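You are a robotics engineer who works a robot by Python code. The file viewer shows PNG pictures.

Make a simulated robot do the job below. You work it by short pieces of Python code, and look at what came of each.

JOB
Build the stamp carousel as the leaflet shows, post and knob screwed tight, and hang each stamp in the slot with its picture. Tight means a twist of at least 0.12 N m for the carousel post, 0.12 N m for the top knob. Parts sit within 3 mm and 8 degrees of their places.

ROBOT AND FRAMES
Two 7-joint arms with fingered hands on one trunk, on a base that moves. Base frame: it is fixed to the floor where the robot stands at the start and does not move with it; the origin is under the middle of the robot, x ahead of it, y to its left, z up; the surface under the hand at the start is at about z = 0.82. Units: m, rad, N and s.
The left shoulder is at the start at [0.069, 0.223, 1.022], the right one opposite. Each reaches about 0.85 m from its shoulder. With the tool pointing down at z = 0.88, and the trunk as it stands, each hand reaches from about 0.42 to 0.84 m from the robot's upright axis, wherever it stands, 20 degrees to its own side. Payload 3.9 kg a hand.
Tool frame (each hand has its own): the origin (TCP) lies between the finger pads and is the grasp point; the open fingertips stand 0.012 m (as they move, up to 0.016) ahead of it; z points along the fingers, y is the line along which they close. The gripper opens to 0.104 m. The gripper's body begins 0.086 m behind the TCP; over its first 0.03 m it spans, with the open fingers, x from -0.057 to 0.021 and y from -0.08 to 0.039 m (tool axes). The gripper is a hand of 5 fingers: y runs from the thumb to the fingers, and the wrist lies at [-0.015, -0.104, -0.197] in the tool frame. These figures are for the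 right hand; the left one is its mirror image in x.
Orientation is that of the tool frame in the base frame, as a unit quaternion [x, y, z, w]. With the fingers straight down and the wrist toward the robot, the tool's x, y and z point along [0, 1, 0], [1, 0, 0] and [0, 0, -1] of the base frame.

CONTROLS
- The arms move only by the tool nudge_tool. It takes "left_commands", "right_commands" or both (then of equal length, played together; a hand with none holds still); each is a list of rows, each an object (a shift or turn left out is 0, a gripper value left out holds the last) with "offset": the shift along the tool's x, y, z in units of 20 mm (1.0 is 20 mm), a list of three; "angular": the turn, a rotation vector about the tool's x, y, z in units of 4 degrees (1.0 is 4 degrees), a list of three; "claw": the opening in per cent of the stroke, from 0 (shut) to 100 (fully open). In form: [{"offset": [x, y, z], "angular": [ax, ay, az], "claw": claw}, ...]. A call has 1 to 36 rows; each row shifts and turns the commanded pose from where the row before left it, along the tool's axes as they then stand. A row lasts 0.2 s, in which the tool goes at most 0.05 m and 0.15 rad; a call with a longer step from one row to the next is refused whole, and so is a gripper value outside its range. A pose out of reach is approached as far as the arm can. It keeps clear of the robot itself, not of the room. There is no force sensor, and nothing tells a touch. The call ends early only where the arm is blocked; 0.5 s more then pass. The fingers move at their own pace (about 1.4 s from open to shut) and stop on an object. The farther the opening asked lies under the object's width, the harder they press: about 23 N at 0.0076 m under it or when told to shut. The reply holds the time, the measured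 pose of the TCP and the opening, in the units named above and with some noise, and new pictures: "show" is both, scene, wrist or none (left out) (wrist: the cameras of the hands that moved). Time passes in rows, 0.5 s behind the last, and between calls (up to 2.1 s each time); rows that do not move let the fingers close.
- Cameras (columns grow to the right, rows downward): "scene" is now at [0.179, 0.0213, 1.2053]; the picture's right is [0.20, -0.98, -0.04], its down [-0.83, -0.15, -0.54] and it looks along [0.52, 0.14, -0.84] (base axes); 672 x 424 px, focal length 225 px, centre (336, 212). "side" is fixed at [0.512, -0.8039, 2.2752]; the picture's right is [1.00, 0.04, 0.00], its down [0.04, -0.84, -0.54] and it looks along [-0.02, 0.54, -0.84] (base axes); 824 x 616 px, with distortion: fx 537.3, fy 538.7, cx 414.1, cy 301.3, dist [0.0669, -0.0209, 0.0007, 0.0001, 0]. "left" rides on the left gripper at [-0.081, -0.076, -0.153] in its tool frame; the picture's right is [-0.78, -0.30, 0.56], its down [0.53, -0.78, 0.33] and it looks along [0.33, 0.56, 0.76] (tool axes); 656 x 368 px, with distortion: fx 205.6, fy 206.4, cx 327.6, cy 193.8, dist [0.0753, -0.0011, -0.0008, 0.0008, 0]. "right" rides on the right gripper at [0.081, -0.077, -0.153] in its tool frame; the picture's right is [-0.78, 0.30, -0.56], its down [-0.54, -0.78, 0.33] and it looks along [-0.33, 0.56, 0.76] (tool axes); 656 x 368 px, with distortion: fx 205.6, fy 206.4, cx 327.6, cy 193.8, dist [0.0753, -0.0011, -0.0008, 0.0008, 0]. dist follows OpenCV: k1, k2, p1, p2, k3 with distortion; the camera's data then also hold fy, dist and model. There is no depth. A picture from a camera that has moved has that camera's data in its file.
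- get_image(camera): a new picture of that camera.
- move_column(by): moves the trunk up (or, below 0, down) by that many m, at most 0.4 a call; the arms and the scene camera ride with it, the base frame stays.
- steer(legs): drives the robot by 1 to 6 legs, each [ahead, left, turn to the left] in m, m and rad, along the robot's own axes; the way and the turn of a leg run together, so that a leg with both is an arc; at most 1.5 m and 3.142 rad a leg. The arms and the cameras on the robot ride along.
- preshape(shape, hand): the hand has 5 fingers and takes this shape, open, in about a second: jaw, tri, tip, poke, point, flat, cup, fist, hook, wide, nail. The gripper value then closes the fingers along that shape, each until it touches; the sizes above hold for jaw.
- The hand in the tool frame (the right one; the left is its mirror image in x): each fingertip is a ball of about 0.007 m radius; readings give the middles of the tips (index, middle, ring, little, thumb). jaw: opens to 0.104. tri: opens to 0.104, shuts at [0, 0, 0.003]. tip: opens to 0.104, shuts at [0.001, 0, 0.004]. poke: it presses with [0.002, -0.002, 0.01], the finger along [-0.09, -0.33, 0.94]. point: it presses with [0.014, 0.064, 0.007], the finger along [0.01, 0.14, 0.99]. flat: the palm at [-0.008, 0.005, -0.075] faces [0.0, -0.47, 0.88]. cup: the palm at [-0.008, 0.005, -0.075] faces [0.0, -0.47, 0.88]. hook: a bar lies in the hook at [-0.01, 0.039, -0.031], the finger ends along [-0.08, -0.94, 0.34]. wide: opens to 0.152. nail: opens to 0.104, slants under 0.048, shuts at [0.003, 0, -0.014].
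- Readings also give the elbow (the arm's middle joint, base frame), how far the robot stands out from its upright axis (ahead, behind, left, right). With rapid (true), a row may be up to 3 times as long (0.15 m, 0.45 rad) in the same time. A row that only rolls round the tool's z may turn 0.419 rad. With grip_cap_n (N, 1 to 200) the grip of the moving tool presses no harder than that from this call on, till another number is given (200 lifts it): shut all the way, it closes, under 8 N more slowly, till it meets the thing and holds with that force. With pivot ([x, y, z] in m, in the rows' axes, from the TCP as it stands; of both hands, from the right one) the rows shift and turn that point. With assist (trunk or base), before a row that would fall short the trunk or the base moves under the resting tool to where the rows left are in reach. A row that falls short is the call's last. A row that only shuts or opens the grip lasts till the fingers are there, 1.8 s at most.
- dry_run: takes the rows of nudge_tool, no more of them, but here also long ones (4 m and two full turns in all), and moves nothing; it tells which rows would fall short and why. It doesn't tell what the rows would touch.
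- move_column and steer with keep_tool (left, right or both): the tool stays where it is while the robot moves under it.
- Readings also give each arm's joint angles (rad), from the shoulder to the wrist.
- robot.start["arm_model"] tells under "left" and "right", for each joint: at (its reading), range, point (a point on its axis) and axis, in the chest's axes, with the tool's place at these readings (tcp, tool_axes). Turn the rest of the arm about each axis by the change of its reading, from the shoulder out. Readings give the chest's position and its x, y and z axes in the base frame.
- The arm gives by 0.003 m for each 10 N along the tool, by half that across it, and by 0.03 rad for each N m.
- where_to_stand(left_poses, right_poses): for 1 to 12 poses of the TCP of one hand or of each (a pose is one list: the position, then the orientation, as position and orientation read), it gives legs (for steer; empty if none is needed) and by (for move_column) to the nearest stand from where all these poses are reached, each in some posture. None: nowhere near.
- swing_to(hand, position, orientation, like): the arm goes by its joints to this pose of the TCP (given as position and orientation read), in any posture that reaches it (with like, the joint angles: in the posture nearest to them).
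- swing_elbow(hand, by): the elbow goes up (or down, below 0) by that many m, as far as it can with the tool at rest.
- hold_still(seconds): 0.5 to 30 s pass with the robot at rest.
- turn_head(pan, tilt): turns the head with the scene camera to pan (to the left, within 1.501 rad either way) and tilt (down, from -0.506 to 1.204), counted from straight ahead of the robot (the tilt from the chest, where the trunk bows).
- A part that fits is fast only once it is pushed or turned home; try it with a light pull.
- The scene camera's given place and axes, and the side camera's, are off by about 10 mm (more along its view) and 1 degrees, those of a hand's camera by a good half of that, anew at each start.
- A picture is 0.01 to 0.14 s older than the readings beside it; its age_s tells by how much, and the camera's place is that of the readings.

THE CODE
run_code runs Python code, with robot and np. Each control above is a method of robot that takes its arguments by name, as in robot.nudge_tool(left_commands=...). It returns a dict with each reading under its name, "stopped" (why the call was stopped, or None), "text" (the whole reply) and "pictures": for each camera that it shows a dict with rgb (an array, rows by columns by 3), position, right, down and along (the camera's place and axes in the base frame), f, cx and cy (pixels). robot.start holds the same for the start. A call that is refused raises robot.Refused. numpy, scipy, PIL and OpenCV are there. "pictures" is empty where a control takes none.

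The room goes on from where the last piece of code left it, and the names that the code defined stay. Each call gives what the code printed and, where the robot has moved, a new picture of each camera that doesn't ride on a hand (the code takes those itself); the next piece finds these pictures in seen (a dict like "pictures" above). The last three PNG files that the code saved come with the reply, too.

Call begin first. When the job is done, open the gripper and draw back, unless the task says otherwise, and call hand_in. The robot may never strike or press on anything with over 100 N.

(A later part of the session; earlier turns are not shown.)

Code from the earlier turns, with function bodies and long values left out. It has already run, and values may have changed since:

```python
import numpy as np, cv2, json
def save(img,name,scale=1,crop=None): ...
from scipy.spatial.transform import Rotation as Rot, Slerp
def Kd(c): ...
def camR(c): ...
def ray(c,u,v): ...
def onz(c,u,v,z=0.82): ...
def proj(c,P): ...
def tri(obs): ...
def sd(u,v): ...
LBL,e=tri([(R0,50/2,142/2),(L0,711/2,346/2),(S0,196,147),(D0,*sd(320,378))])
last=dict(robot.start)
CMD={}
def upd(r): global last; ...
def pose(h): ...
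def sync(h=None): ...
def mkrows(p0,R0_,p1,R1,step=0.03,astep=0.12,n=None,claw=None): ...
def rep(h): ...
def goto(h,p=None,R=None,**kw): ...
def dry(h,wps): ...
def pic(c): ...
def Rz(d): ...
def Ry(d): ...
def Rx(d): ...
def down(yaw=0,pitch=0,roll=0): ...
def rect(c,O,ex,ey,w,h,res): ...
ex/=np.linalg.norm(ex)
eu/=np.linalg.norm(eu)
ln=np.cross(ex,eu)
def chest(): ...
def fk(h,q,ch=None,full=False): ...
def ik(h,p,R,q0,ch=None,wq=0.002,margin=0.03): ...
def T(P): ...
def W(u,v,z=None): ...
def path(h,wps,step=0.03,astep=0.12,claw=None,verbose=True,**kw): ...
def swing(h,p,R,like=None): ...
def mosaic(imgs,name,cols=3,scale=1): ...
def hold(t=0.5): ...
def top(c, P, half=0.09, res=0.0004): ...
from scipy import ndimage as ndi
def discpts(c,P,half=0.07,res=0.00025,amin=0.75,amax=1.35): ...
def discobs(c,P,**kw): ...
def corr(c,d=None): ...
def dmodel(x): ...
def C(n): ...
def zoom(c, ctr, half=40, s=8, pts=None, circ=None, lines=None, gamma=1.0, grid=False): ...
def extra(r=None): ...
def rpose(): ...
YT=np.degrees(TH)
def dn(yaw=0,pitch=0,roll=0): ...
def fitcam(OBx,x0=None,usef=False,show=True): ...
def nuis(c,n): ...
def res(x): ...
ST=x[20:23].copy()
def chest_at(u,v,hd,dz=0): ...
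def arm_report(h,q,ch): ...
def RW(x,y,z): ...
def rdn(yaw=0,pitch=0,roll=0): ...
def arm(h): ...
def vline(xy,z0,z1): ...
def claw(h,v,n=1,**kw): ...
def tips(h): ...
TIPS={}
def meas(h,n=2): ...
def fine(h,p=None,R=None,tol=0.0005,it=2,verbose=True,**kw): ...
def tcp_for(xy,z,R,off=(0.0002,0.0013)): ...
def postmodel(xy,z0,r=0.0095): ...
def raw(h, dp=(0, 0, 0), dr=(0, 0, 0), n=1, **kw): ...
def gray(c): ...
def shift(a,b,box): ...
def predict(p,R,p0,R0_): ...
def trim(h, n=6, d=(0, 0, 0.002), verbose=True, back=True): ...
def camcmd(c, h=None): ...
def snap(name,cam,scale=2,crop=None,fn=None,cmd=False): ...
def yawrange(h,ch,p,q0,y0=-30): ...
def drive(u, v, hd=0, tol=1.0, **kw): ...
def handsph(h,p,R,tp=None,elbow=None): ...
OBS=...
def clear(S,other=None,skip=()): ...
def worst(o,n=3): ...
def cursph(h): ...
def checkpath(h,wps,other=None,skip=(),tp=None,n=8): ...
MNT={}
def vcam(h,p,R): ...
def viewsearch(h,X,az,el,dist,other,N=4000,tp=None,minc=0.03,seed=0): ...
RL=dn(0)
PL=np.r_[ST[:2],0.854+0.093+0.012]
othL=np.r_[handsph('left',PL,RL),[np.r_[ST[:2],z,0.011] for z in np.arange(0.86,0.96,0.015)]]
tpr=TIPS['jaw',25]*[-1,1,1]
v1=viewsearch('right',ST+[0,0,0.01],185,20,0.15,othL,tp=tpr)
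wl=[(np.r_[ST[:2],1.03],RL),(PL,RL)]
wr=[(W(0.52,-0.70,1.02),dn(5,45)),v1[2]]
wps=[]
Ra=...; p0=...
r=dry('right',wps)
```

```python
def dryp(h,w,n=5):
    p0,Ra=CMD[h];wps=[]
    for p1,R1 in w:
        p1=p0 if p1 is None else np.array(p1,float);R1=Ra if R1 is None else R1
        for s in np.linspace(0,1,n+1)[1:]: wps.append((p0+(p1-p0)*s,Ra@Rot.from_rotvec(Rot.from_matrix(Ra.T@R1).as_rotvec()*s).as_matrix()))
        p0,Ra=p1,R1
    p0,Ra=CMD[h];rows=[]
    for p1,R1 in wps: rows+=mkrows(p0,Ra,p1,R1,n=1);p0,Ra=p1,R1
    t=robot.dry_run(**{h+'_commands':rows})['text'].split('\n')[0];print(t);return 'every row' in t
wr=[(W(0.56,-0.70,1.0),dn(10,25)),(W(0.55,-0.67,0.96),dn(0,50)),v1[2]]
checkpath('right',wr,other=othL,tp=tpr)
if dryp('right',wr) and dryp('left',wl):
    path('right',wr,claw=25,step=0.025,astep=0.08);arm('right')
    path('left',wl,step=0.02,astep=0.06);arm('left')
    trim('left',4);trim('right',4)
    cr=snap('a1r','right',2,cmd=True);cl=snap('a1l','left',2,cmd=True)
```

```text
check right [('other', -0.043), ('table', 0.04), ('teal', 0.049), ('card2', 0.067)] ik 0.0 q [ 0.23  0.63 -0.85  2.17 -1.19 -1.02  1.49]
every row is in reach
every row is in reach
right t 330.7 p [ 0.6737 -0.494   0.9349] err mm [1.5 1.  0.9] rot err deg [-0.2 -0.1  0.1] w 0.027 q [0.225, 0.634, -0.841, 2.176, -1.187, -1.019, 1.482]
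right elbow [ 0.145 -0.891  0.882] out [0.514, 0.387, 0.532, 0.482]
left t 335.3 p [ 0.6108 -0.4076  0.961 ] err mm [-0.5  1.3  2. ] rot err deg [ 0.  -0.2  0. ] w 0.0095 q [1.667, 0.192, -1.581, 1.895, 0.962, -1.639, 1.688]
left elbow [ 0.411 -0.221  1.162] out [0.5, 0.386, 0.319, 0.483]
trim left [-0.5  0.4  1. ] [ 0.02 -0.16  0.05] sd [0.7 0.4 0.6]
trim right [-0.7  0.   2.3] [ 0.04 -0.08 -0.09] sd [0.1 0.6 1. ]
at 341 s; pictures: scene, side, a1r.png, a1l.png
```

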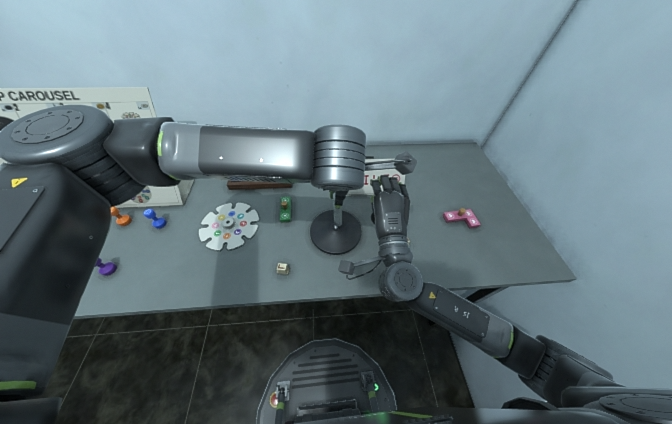

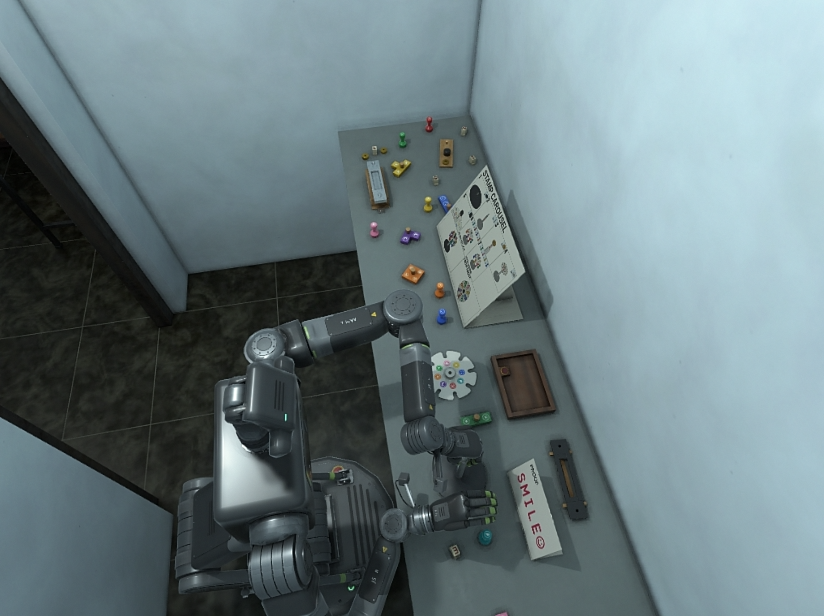

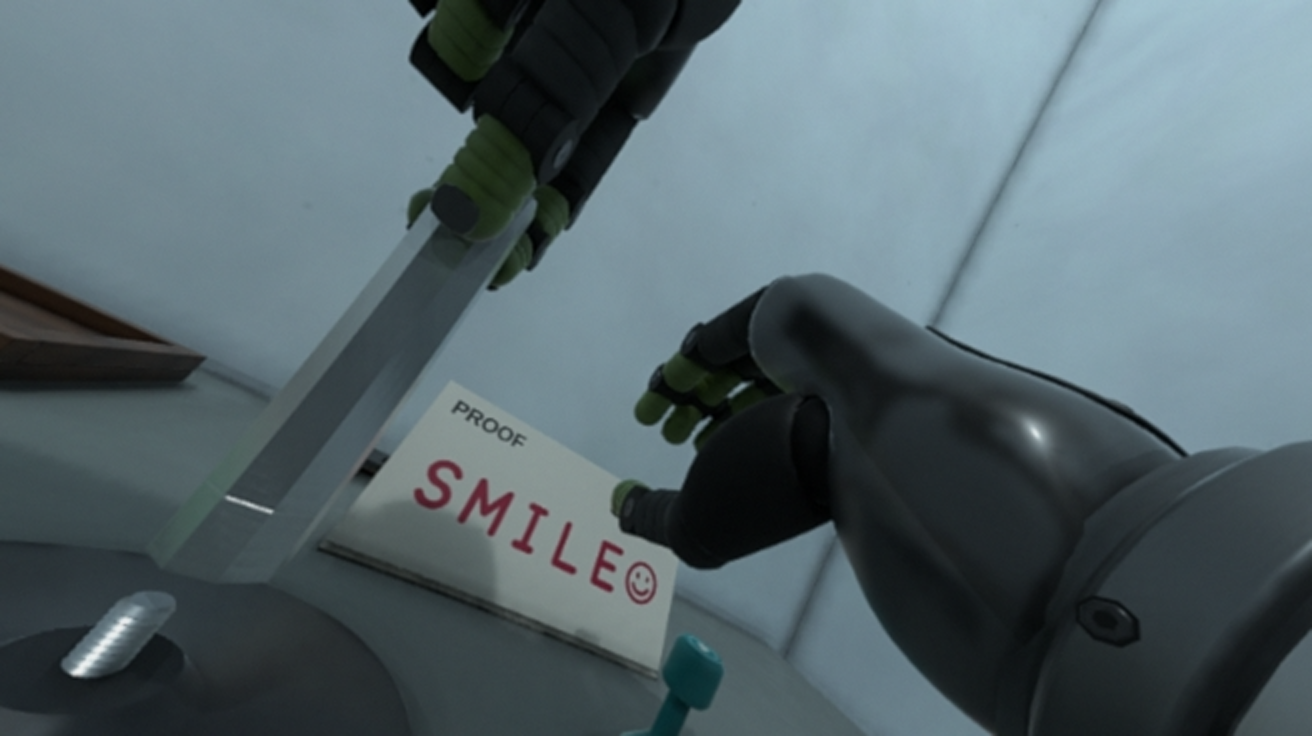

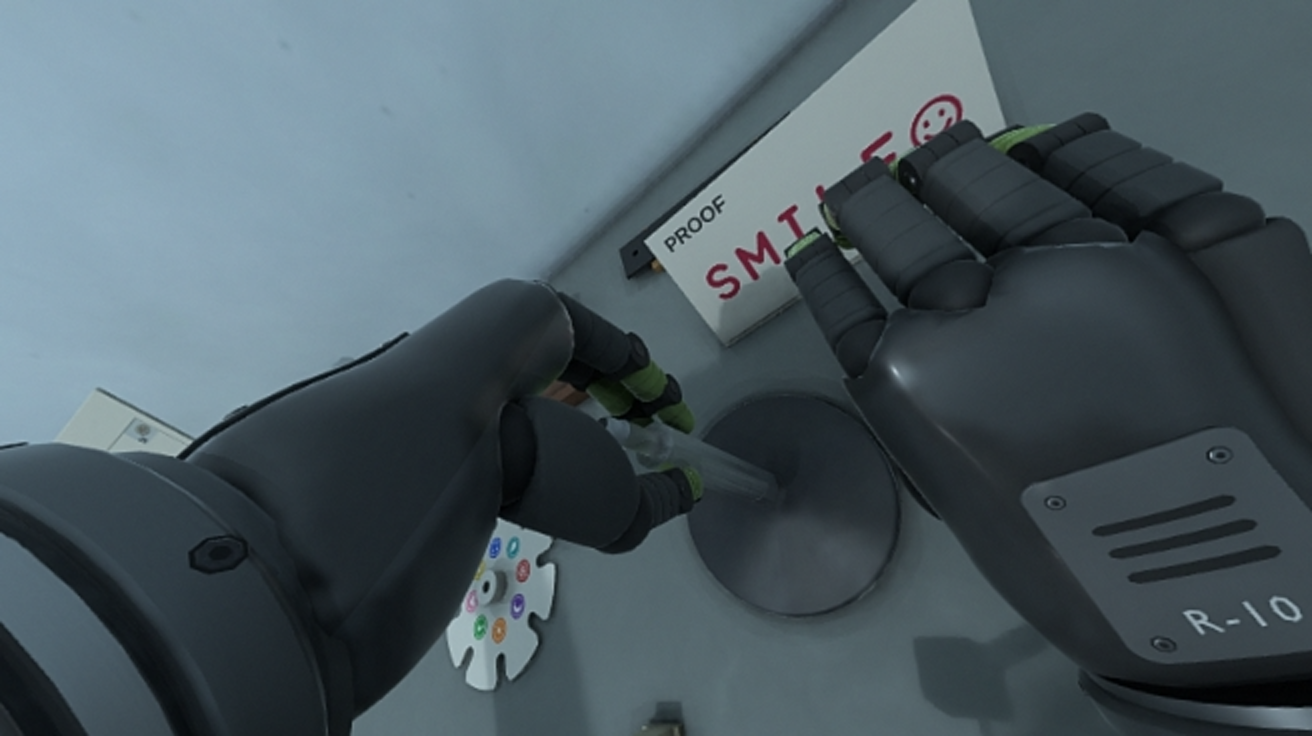

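```python
def sideview(c,X,w=0.05,z0=-0.02,z1=0.11,res=0.000125,gamma=0.7,marks=()):
    X=np.array(X,float);d=X-c['position'];d[2]=0;d/=np.linalg.norm(d);e=np.array([d[1],-d[0],0])
    im=rect(c,X-e*w/2+[0,0,z1],e,np.array([0,0,-1.]),w,z1-z0,res)
    im=(255*(im/255.)**gamma).astype(np.uint8);H,Wd=im.shape[:2]
    for mm in range(-int(w*500),int(w*500)+1):
        x=int(round((mm/1000+w/2)/res));L=12 if mm%5==0 else 5
        cv2.line(im,(x,0),(x,L),(255,255,0),1);cv2.line(im,(x,H-L),(x,H),(255,255,0),1)
        if mm%10==0: cv2.putText(im,str(mm),(x-8,24),0,0.38,(255,255,0),1)
    for mm in range(int(np.ceil((X[2]+z0)*1000)),int((X[2]+z1)*1000)+1):
        y=int(round((X[2]+z1-mm/1000)/res));cv2.line(im,(0,y),(12 if mm%5==0 else 5,y),(255,255,0),1)
        if mm%10==0: cv2.putText(im,str(mm),(14,y+4),0,0.38,(255,255,0),1)
    for m_ in (0,)+tuple(marks):
        x=int(round((m_+w/2)/res));im[::6,x]=(255,0,0)
    return im,e,d
im,e,d=sideview(cr,ST,marks=(-0.0095,0.0095));print('right dir',T(e),'depth dir',T(d))
im2,e2,d2=sideview(cl,ST,marks=(-0.0095,0.0095));print(T(e2),T(d2))
def contrast(im,lo=1,hi=99.5):
    a,b=np.percentile(im,[lo,hi]);return np.clip((im-a)/(b-a)*255,0,255).astype(np.uint8)
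i3=zoom(cl,(375,240),(42,42),12,gamma=0.6,circ=[(ST,0.004),(np.r_[ST[:2],0.844],0.012),(np.r_[ST[:2],0.866],0.0095)])
mosaic([np.hstack([im,im2]),i3],'m.png',2)
save(zoom(cl,(395,250),(70,70),6,gamma=0.6,circ=[(np.r_[ST[:2],0.82],0.07),(np.r_[ST[:2],0.827],0.07)]),'m2.png')
```

```text
right dir [ 0.1592 -0.9873  0.    ] depth dir [0.9873 0.1592 0.    ]
[ 0.6881 -0.7256  0.    ] [0.7256 0.6881 0.    ]
at 341 s; pictures: m2.png
```

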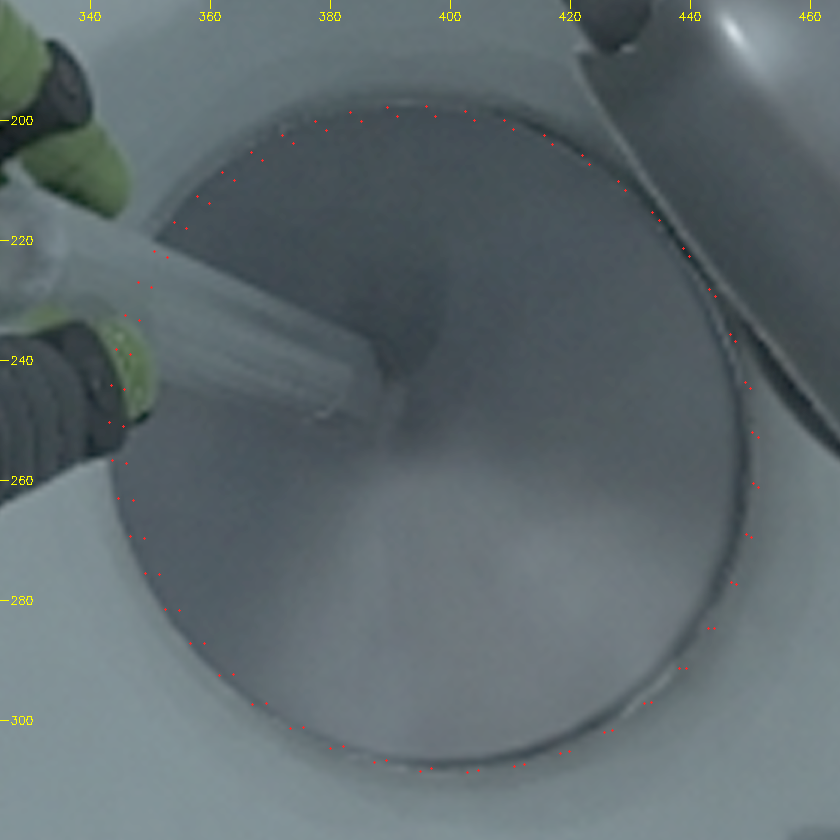

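View /workdir/runs/start0/m.png

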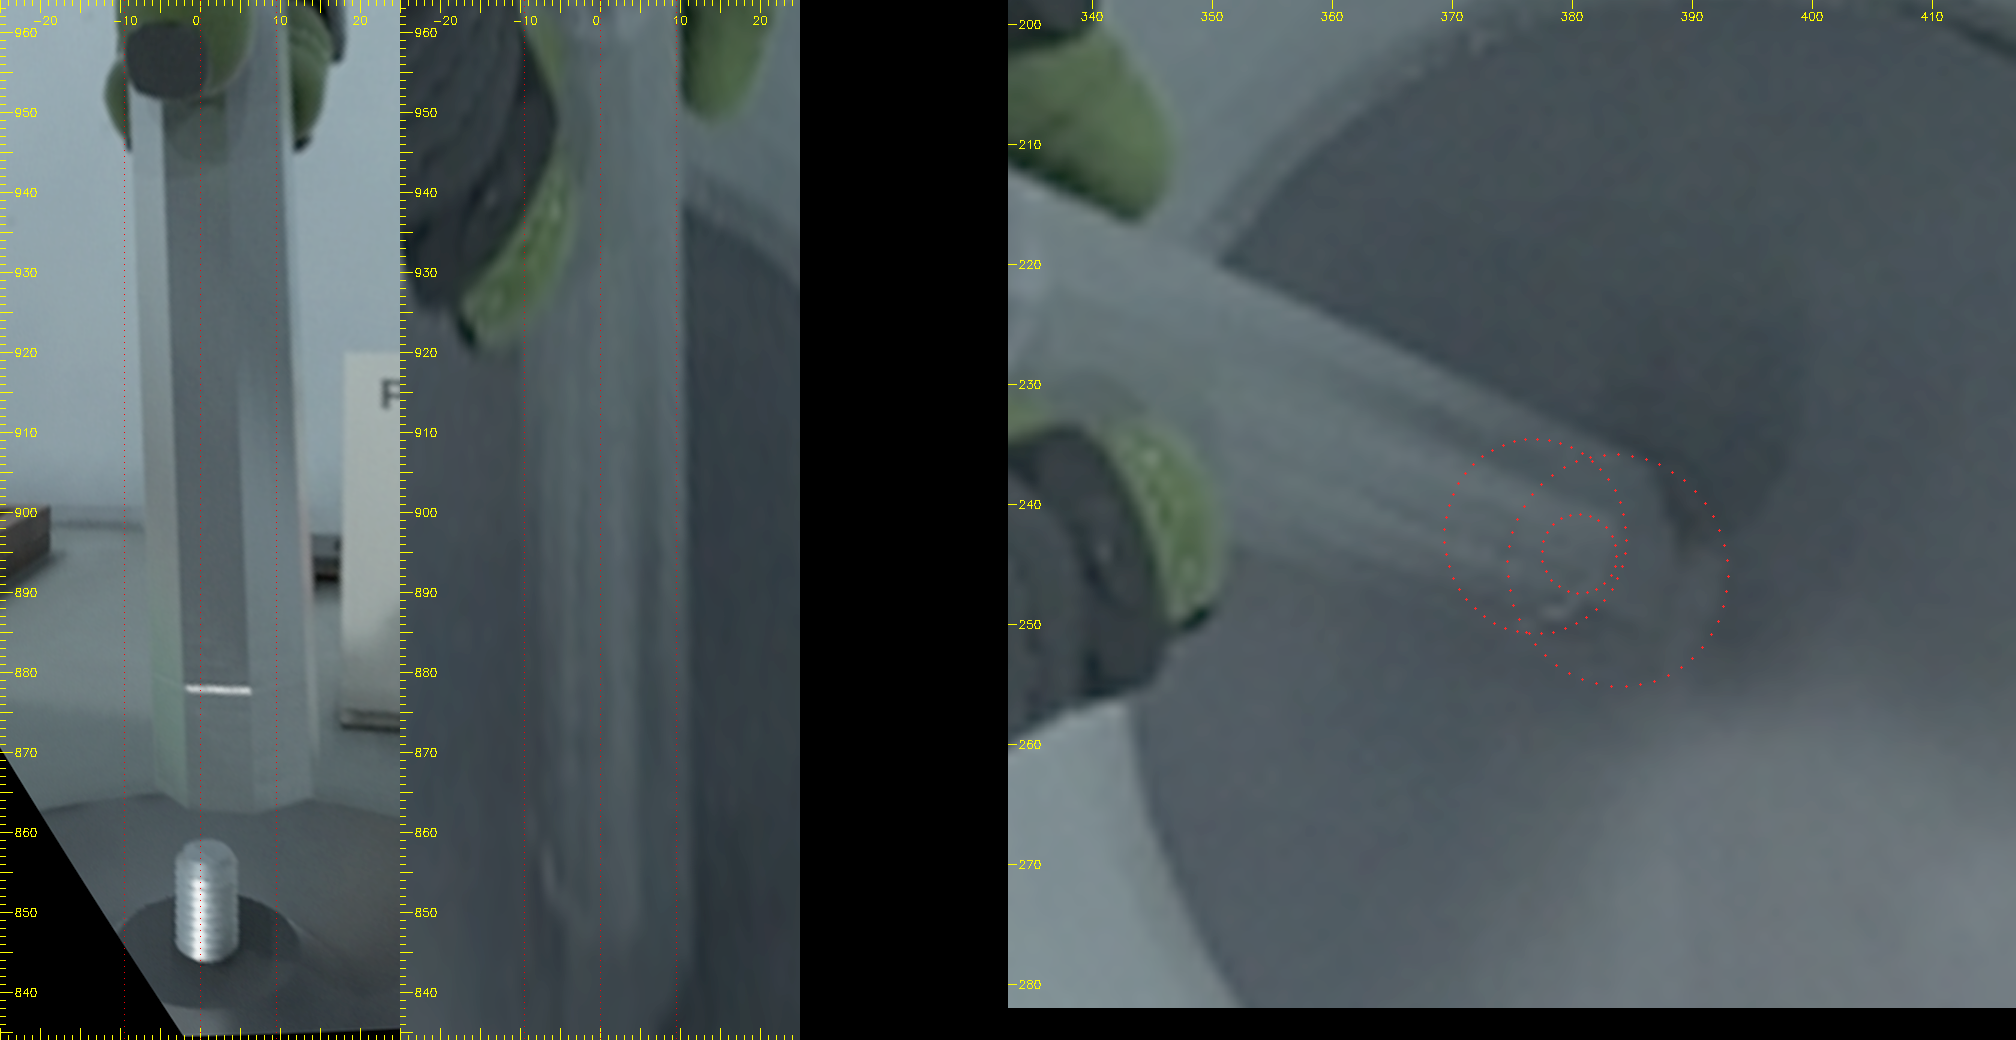

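```python
def Wv(v): return Rz(YT)@np.array(v,float)
def sethold(h,F,a):
    p,R=CMD[h];a=np.array(a,float);a/=np.linalg.norm(a);HELD[h]=(R.T@(F-p),R.T@a)
HELD={}
def place(h,F,R0_):
    # tool pose near R0_ that puts the held part's point at F with its axis upright
    f,a=HELD[h];aw=R0_@a;ax=np.cross(aw,[0,0,1.]);s=np.linalg.norm(ax)
    R=(Rot.from_rotvec(ax/s*np.arcsin(s)).as_matrix() if s>1e-9 else np.eye(3))@R0_
    return np.array(F,float)-R@f,R
sethold('left',ST+Wv([-0.0031,-0.00405,0.009]),Wv([0.022,0.042,1]));print(HELD)
goto('left',*place('left',ST+[0,0,0.005],RL),step=0.003,astep=0.02);hold()
def look2(tag,X=None,z0=-0.02,z1=0.10,marks=(-0.010,0.010),circ=None):
    X=ST if X is None else X
    cr=snap(tag+'r','right',0,cmd=True);cl=snap(tag+'l','left',0,cmd=True)
    im,e,d=sideview(cr,X,z0=z0,z1=z1,marks=marks);im2,e2,d2=sideview(cl,X,z0=z0,z1=z1,marks=marks)
    print('e right cam',T(e)[:2],'e left cam',T(e2)[:2])
    i3=contrast(zoom(cl,X,(40,40),12,gamma=0.6,circ=circ))
    H=max(im.shape[0],i3.shape[0]);pad=lambda i:np.pad(i,((0,H-i.shape[0]),(0,0),(0,0)))
    save(np.hstack([pad(im),pad(contrast(im2)),pad(i3)]),'m.png');return cr,cl
look2('a2',circ=[(ST,0.004),(np.r_[ST[:2],0.859],0.0105)]);print(last['left_gripper_width'])
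```

```text
{'left': (array([-0.004 , -0.0031,  0.096 ]), array([ 0.042 ,  0.022 , -0.9989]))}
left t 342.2 p [ 0.6121 -0.4098  0.9557] err mm [-0.2 -1.2  0.6] rot err deg [-0.1  0.2  0.1] w 0.0097 q [1.669, 0.162, -1.602, 1.878, 0.948, -1.662, 1.681]
e right cam [ 0.1589 -0.9873] e left cam [ 0.7087 -0.7055]
0.0097
at 343 s; pictures: scene, side, m.png
```

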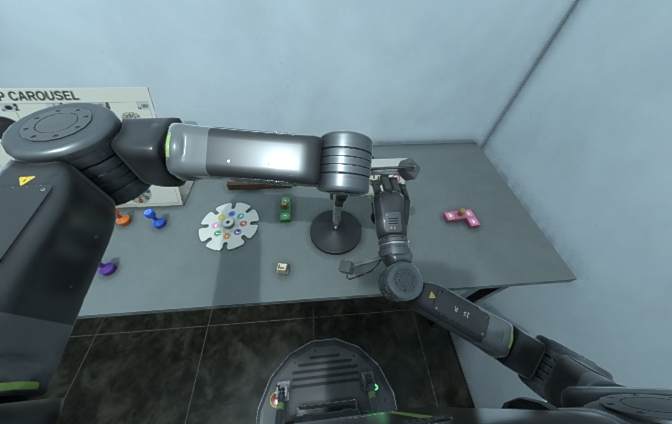

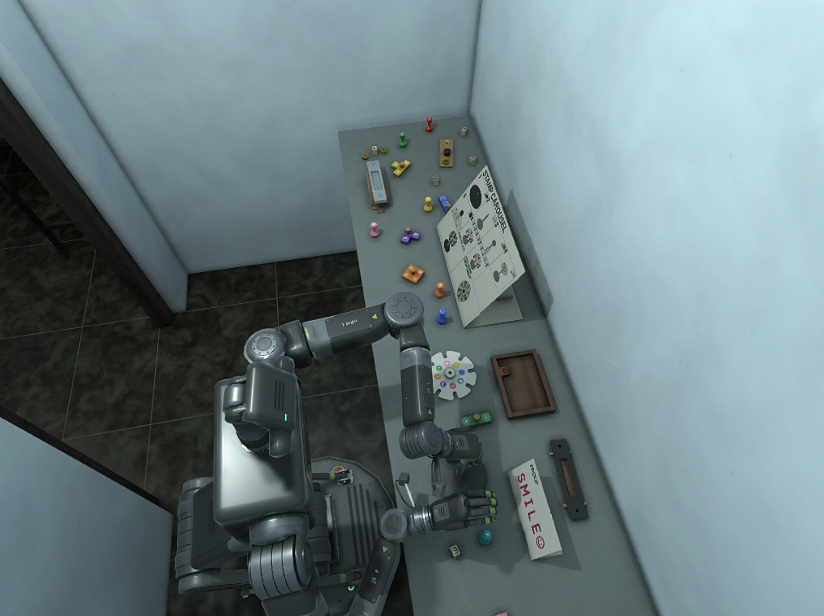

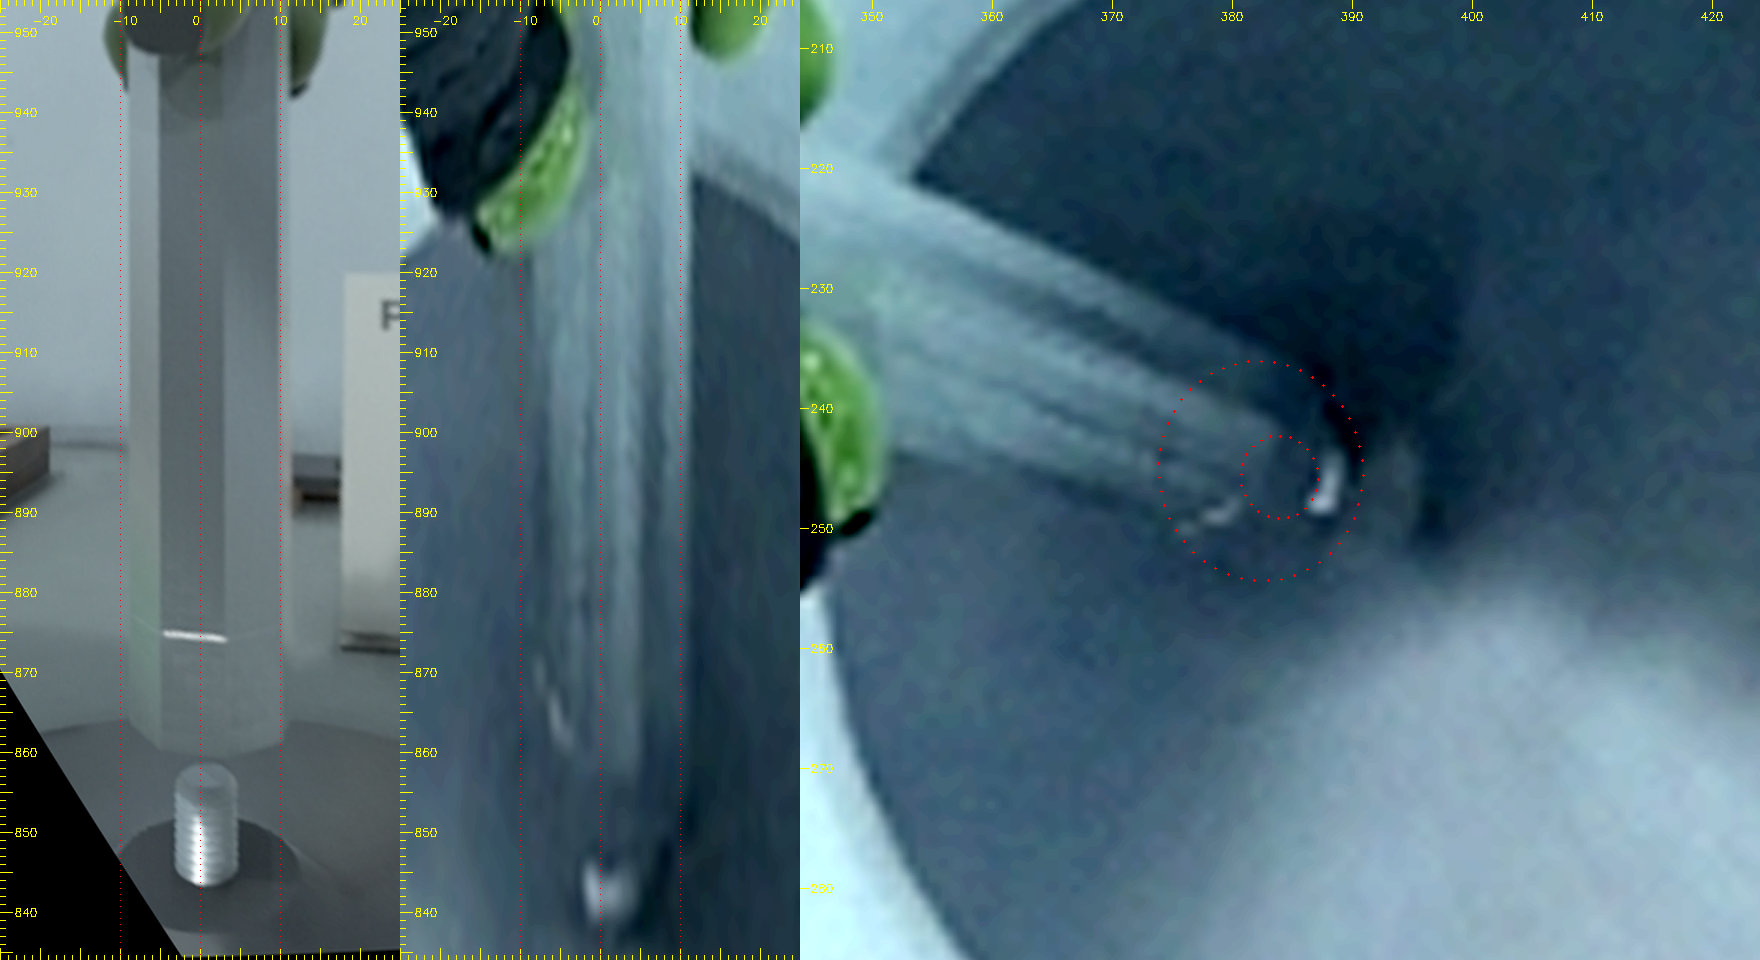

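```python
HELD['left']=(HELD['left'][0]+CMD['left'][1].T@Wv([0.0004,-0.0003,0.0015]),HELD['left'][1])
def spin(h,axis_xy,deg,dz=0,n=None,start=None):
    p,R=start or CMD[h];n=n or max(1,int(np.ceil(abs(deg)/5)));c=np.r_[axis_xy[:2],0]
    return [(c+Rz(deg*s)@(p-c)+[0,0,dz*s],Rz(deg*s)@R) for s in np.linspace(0,1,n+1)[1:]]
pr,Rr=CMD['right']
oth=handsph('right',pr+Wv([-0.02,-0.025,0.0]),Rr,elbow=last['right_elbow'])
checkpath('left',spin('left',ST,-160,-0.015,16),other=oth,n=1,tp=TIPS['tri',45])
checkpath('right',[(pr+Wv([-0.02,-0.025,0.0]),Rr)])
```

```text
check left [('other', 0.047), ('stud', 0.075), ('base', 0.09), ('card1', 0.092)] ik 0.0001 q [ 1.54  0.04 -1.46  1.02  2.11 -1.73 -1.77]
check right [('teal', 0.035), ('table', 0.041), ('other', 0.059), ('dieE', 0.064)] ik 0.0001 q [ 0.15  0.73 -0.82  2.23 -1.22 -1.03  1.56]
at 343 s; pictures: none, as the robot has not moved
```

```python
goto('right',pr+Wv([-0.02,-0.025,0.0]),Rr,step=0.01)
ims=[]
def sv(tag,X=None,z0=-0.018,z1=0.042,w=0.044,res=0.000125,**k):
    cr=snap(tag,'right',0,cmd=True);return contrast(sideview(cr,ST if X is None else X,w=w,z0=z0,z1=z1,res=res,**k)[0],0.2,99.5)
for dz in(0.0065,0.0015,-0.0015,-0.0035):
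    goto('left',*place('left',ST+[0,0,dz],RL),step=0.0015,astep=0.02);hold();ims.append(sv('s',marks=(-0.01,0.01)))
mosaic(ims,'m.png',4)
```

```text
right t 343.9 p [ 0.6586 -0.5239  0.9325] err mm [-0.   0.1 -1.5] rot err deg [ 0.1 -0.2 -0.1] w 0.027 q [0.14, 0.73, -0.808, 2.232, -1.223, -1.023, 1.559]
left t 344.2 p [ 0.6121 -0.4096  0.9553] err mm [ 0.3 -1.2  0.2] rot err deg [-0.1  0.4  0.1] w 0.0097 q [1.669, 0.164, -1.602, 1.878, 0.948, -1.662, 1.681]
left t 345.9 p [ 0.6113 -0.409   0.9495] err mm [-0.5 -0.6 -0.6] rot err deg [-0.1  0.4  0.1] w 0.0097 q [1.674, 0.162, -1.625, 1.876, 0.948, -1.644, 1.693]
left t 347.0 p [ 0.6119 -0.4082  0.9466] err mm [ 0.1  0.2 -0.5] rot err deg [-0.1  0.4  0.1] w 0.0097 q [1.669, 0.162, -1.628, 1.878, 0.942, -1.642, 1.696]
left t 348.1 p [ 0.6122 -0.4083  0.9452] err mm [0.4 0.1 0.1] rot err deg [-0.1  0.4  0.1] w 0.0097 q [1.667, 0.162, -1.63, 1.878, 0.939, -1.642, 1.698]
at 349 s; pictures: scene, side, m.png
```

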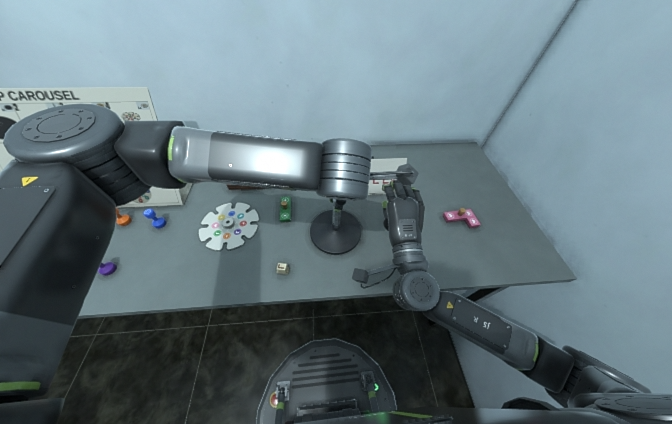

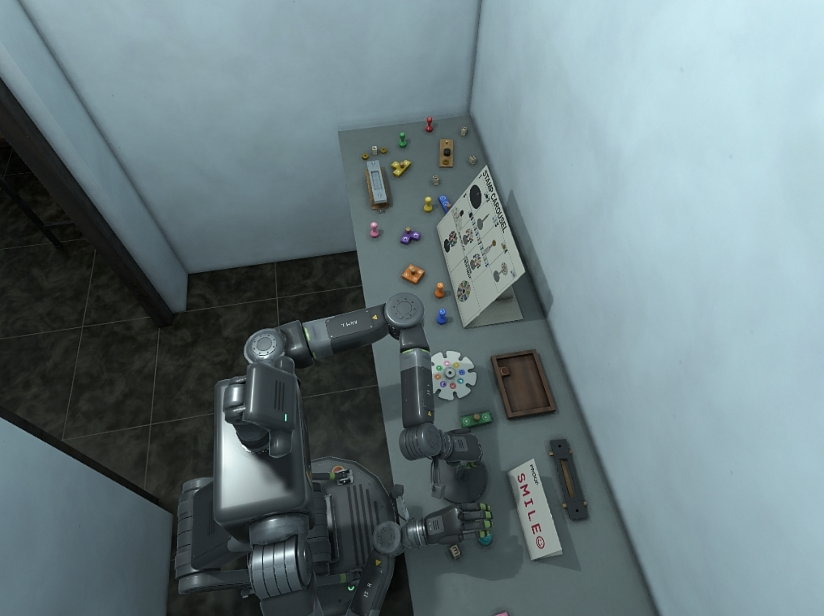

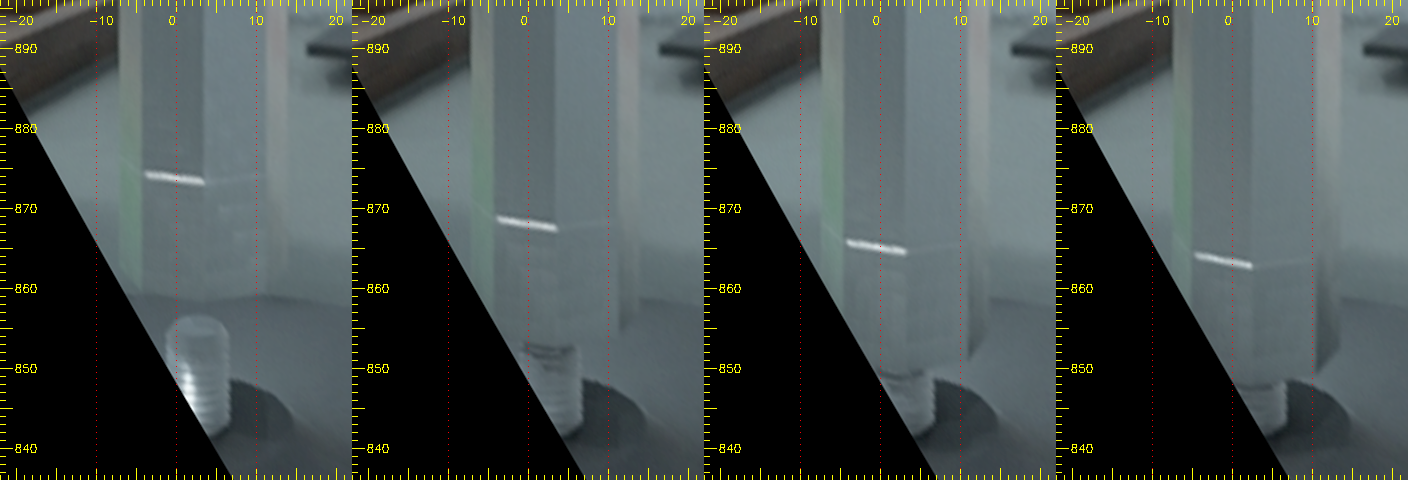

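```python
def aboutcam(h,dR,dp=(0,0,0)):
    p,R=CMD[h];cp=p+R@MNT[h][0];return cp+dR@(p-cp)+np.array(dp),dR@R
w=aboutcam('right',Rz(9),Wv([0,0,0.004]))
oth=handsph('right',*w,elbow=last['right_elbow'])
b1=checkpath('right',[w]);b2=checkpath('left',spin('left',ST,-160,-0.005,16),other=oth,n=1,tp=TIPS['tri',45])
if min(b1.values())>0.02 and min(b2.values())>0.02:
    goto('right',*w,step=0.01,astep=0.05)
    ims=[]
    for dz in(-0.0035,-0.005,-0.0065):
        goto('left',*place('left',ST+[0,0,dz],RL),step=0.0015,astep=0.02);hold();ims.append(sv('s',marks=(-0.01,0.01)))
    mosaic(ims,'m.png',4)
```

```text
check right [('teal', 0.036), ('table', 0.045), ('other', 0.063), ('dieE', 0.065)] ik 0.0001 q [ 0.2   0.76 -0.83  2.21 -1.18 -0.88  1.62]
check left [('other', 0.025), ('stud', 0.075), ('card1', 0.089), ('base', 0.09)] ik 0.0001 q [ 1.55  0.04 -1.48  1.01  2.12 -1.72 -1.78]
right t 349.7 p [ 0.6618 -0.4972  0.9364] err mm [-0.6 -0.8 -1.6] rot err deg [0.2 0.1 0. ] w 0.027 q [0.192, 0.766, -0.817, 2.215, -1.183, -0.874, 1.628]
left t 350.0 p [ 0.612  -0.4083  0.9448] err mm [ 0.2  0.1 -0.3] rot err deg [-0.1  0.4  0.1] w 0.0099 q [1.667, 0.162, -1.63, 1.88, 0.939, -1.642, 1.698]
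left t 351.2 p [ 0.6121 -0.4083  0.9436] err mm [ 0.3  0.1 -0. ] rot err deg [-0.1  0.4  0.1] w 0.0104 q [1.663, 0.162, -1.632, 1.876, 0.935, -1.639, 1.698]
left t 352.3 p [ 0.6122 -0.4085  0.9414] err mm [ 0.4 -0.1 -0.7] rot err deg [-0.1  0.4  0.1] w 0.0104 q [1.662, 0.162, -1.635, 1.878, 0.932, -1.639, 1.7]
at 353 s; pictures: scene, side, m.png
```

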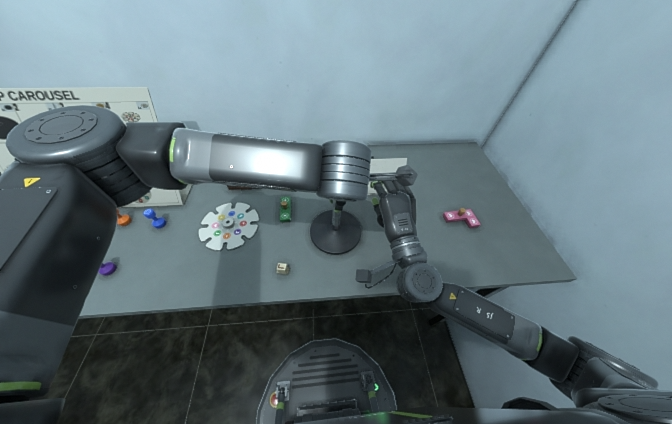

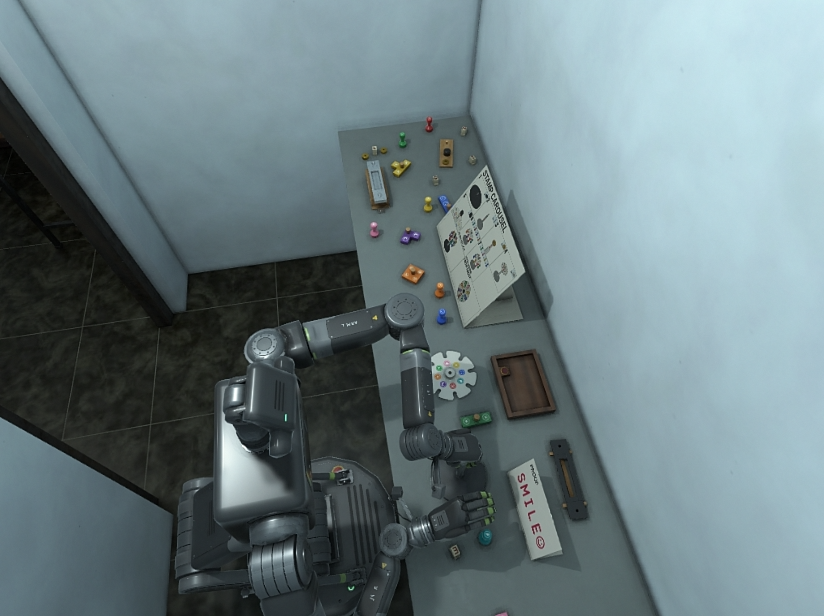

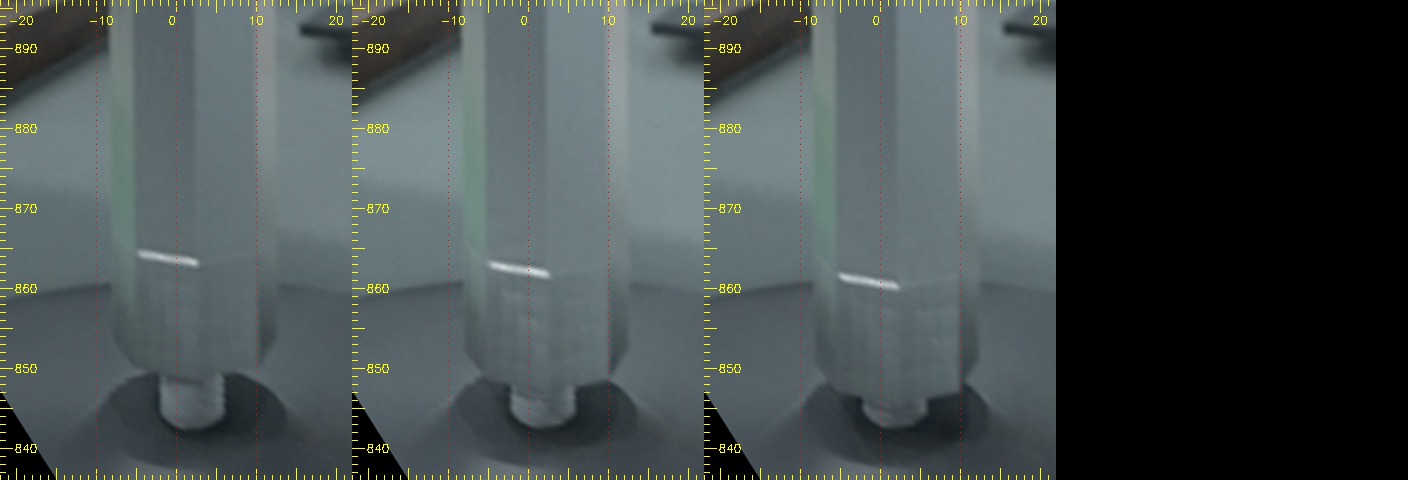

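```python
def ringz(c,X=None):
    X=ST if X is None else X
    d=X-c['position'];d[2]=0;d/=np.linalg.norm(d);e=np.array([d[1],-d[0],0])
    im=rect(c,X-e*0.009+[0,0,0.025],e,np.array([0,0,-1.]),0.022,0.028,0.0001).astype(float).mean(2)
    hp=im-ndi.median_filter(im,size=(31,1));m=hp>0.6*hp.max();ys,xs=np.nonzero(m)
    return round((X[2]+0.025-ys.mean()*0.0001)*1000,2),round(xs.mean()*0.1-9,1),round(hp.max())
ims=[];zprev=ringz(C('s'))[0];print(zprev)
for dz in(-0.008,-0.0095,-0.011):
    goto('left',*place('left',ST+[0,0,dz],RL),step=0.0015,astep=0.02);hold();ims.append(sv('s',marks=(-0.01,0.01)))
    z=ringz(C('s'));print(dz,z)
    if zprev-z[0]<0.6: break
    zprev=z[0]
mosaic(ims,'m.png',4)
```

```text
860.85
left t 353.3 p [ 0.6103 -0.4099  0.94  ] err mm [-1.5 -1.5 -0.6] rot err deg [-0.1  0.4  0.1] w 0.0103 q [1.658, 0.162, -1.637, 1.876, 0.929, -1.637, 1.7]
-0.008 (np.float64(859.23), np.float64(-2.0), 90)
left t 354.2 p [ 0.6103 -0.4097  0.9399] err mm [-1.5 -1.3  0.8] rot err deg [-0.1  0.2  0.1] w 0.0099 q [1.656, 0.162, -1.637, 1.876, 0.929, -1.637, 1.7]
-0.0095 (np.float64(858.6), np.float64(-2.1), 90)
left t 355.3 p [ 0.6106 -0.4101  0.9397] err mm [-1.2 -1.7  2.1] rot err deg [-0.2  0.1 -0.1] w 0.0102 q [1.656, 0.162, -1.639, 1.876, 0.925, -1.635, 1.7]
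-0.011 (np.float64(857.55), np.float64(-2.3), 93)
at 356 s; pictures: scene, side, m.png
```

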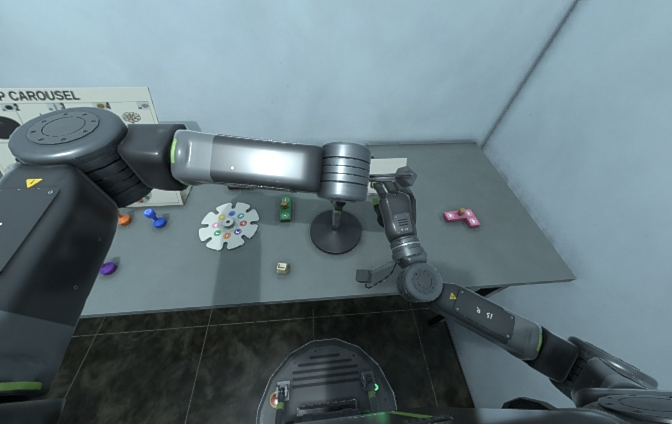

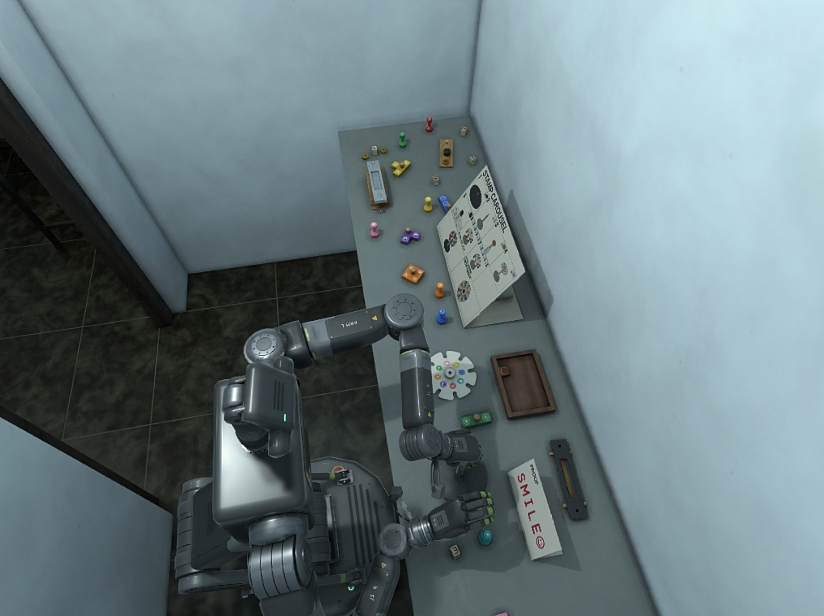

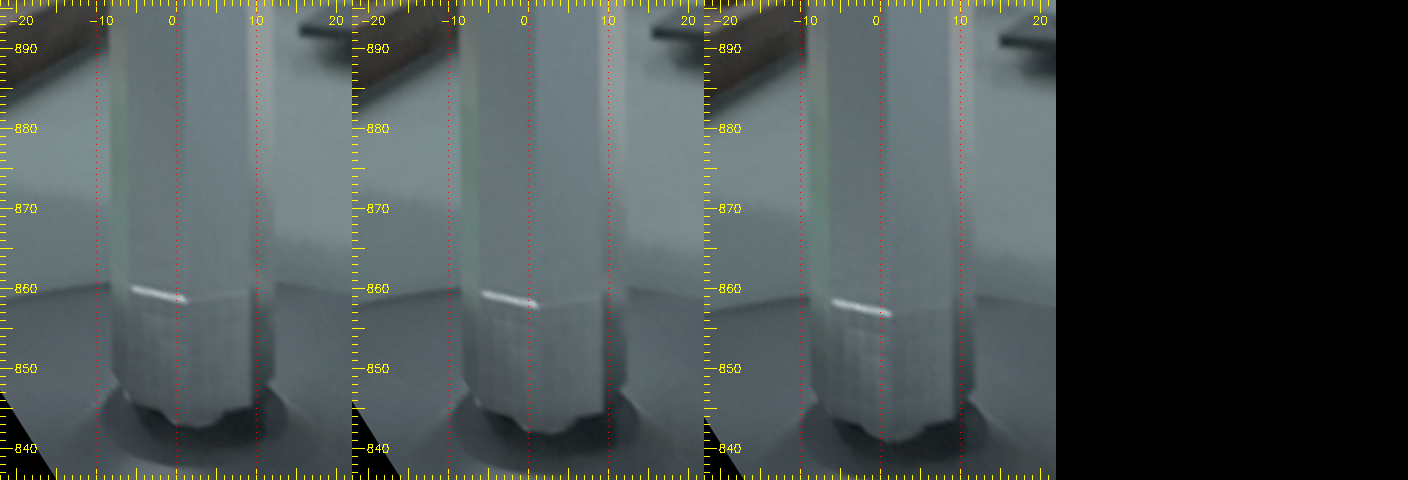

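```python
goto('left',*place('left',ST+[0,0,-0.0098],RL),step=0.0015,astep=0.02);hold()
ims=[sv('s0',marks=(-0.01,0.01))]
for k in range(2):
    path('left',spin('left',ST,-30,-0.0001,10),astep=0.1);hold();ims.append(sv('s',marks=(-0.01,0.01)))
mosaic(ims,'m.png',4)
cl=snap('sl','left',0,cmd=True);save(contrast(zoom(cl,(345,228),(55,45),8,gamma=0.8)),'m2.png')
```

```text
left t 356.1 p [ 0.6105 -0.4102  0.9397] err mm [-1.3 -1.8  0.9] rot err deg [-0.2  0.1 -0.1] w 0.0102 q [1.656, 0.161, -1.637, 1.874, 0.925, -1.635, 1.7]
left t 359.1 p [ 0.6108 -0.4098  0.9397] err mm [-1.2 -1.1  1. ] rot err deg [-0.3  0.1 -0.1] w 0.0102 q [1.66, 0.333, -1.641, 1.953, 0.941, -1.255, 1.206]
left t 362.0 p [ 0.6119 -0.4094  0.939 ] err mm [-0.1 -0.3  0.4] rot err deg [-0.1  0.  -0.1] w 0.0105 q [1.656, 0.433, -1.644, 1.883, 1.223, -0.915, 0.518]
at 362 s; pictures: scene, side, m.png, m2.png
```

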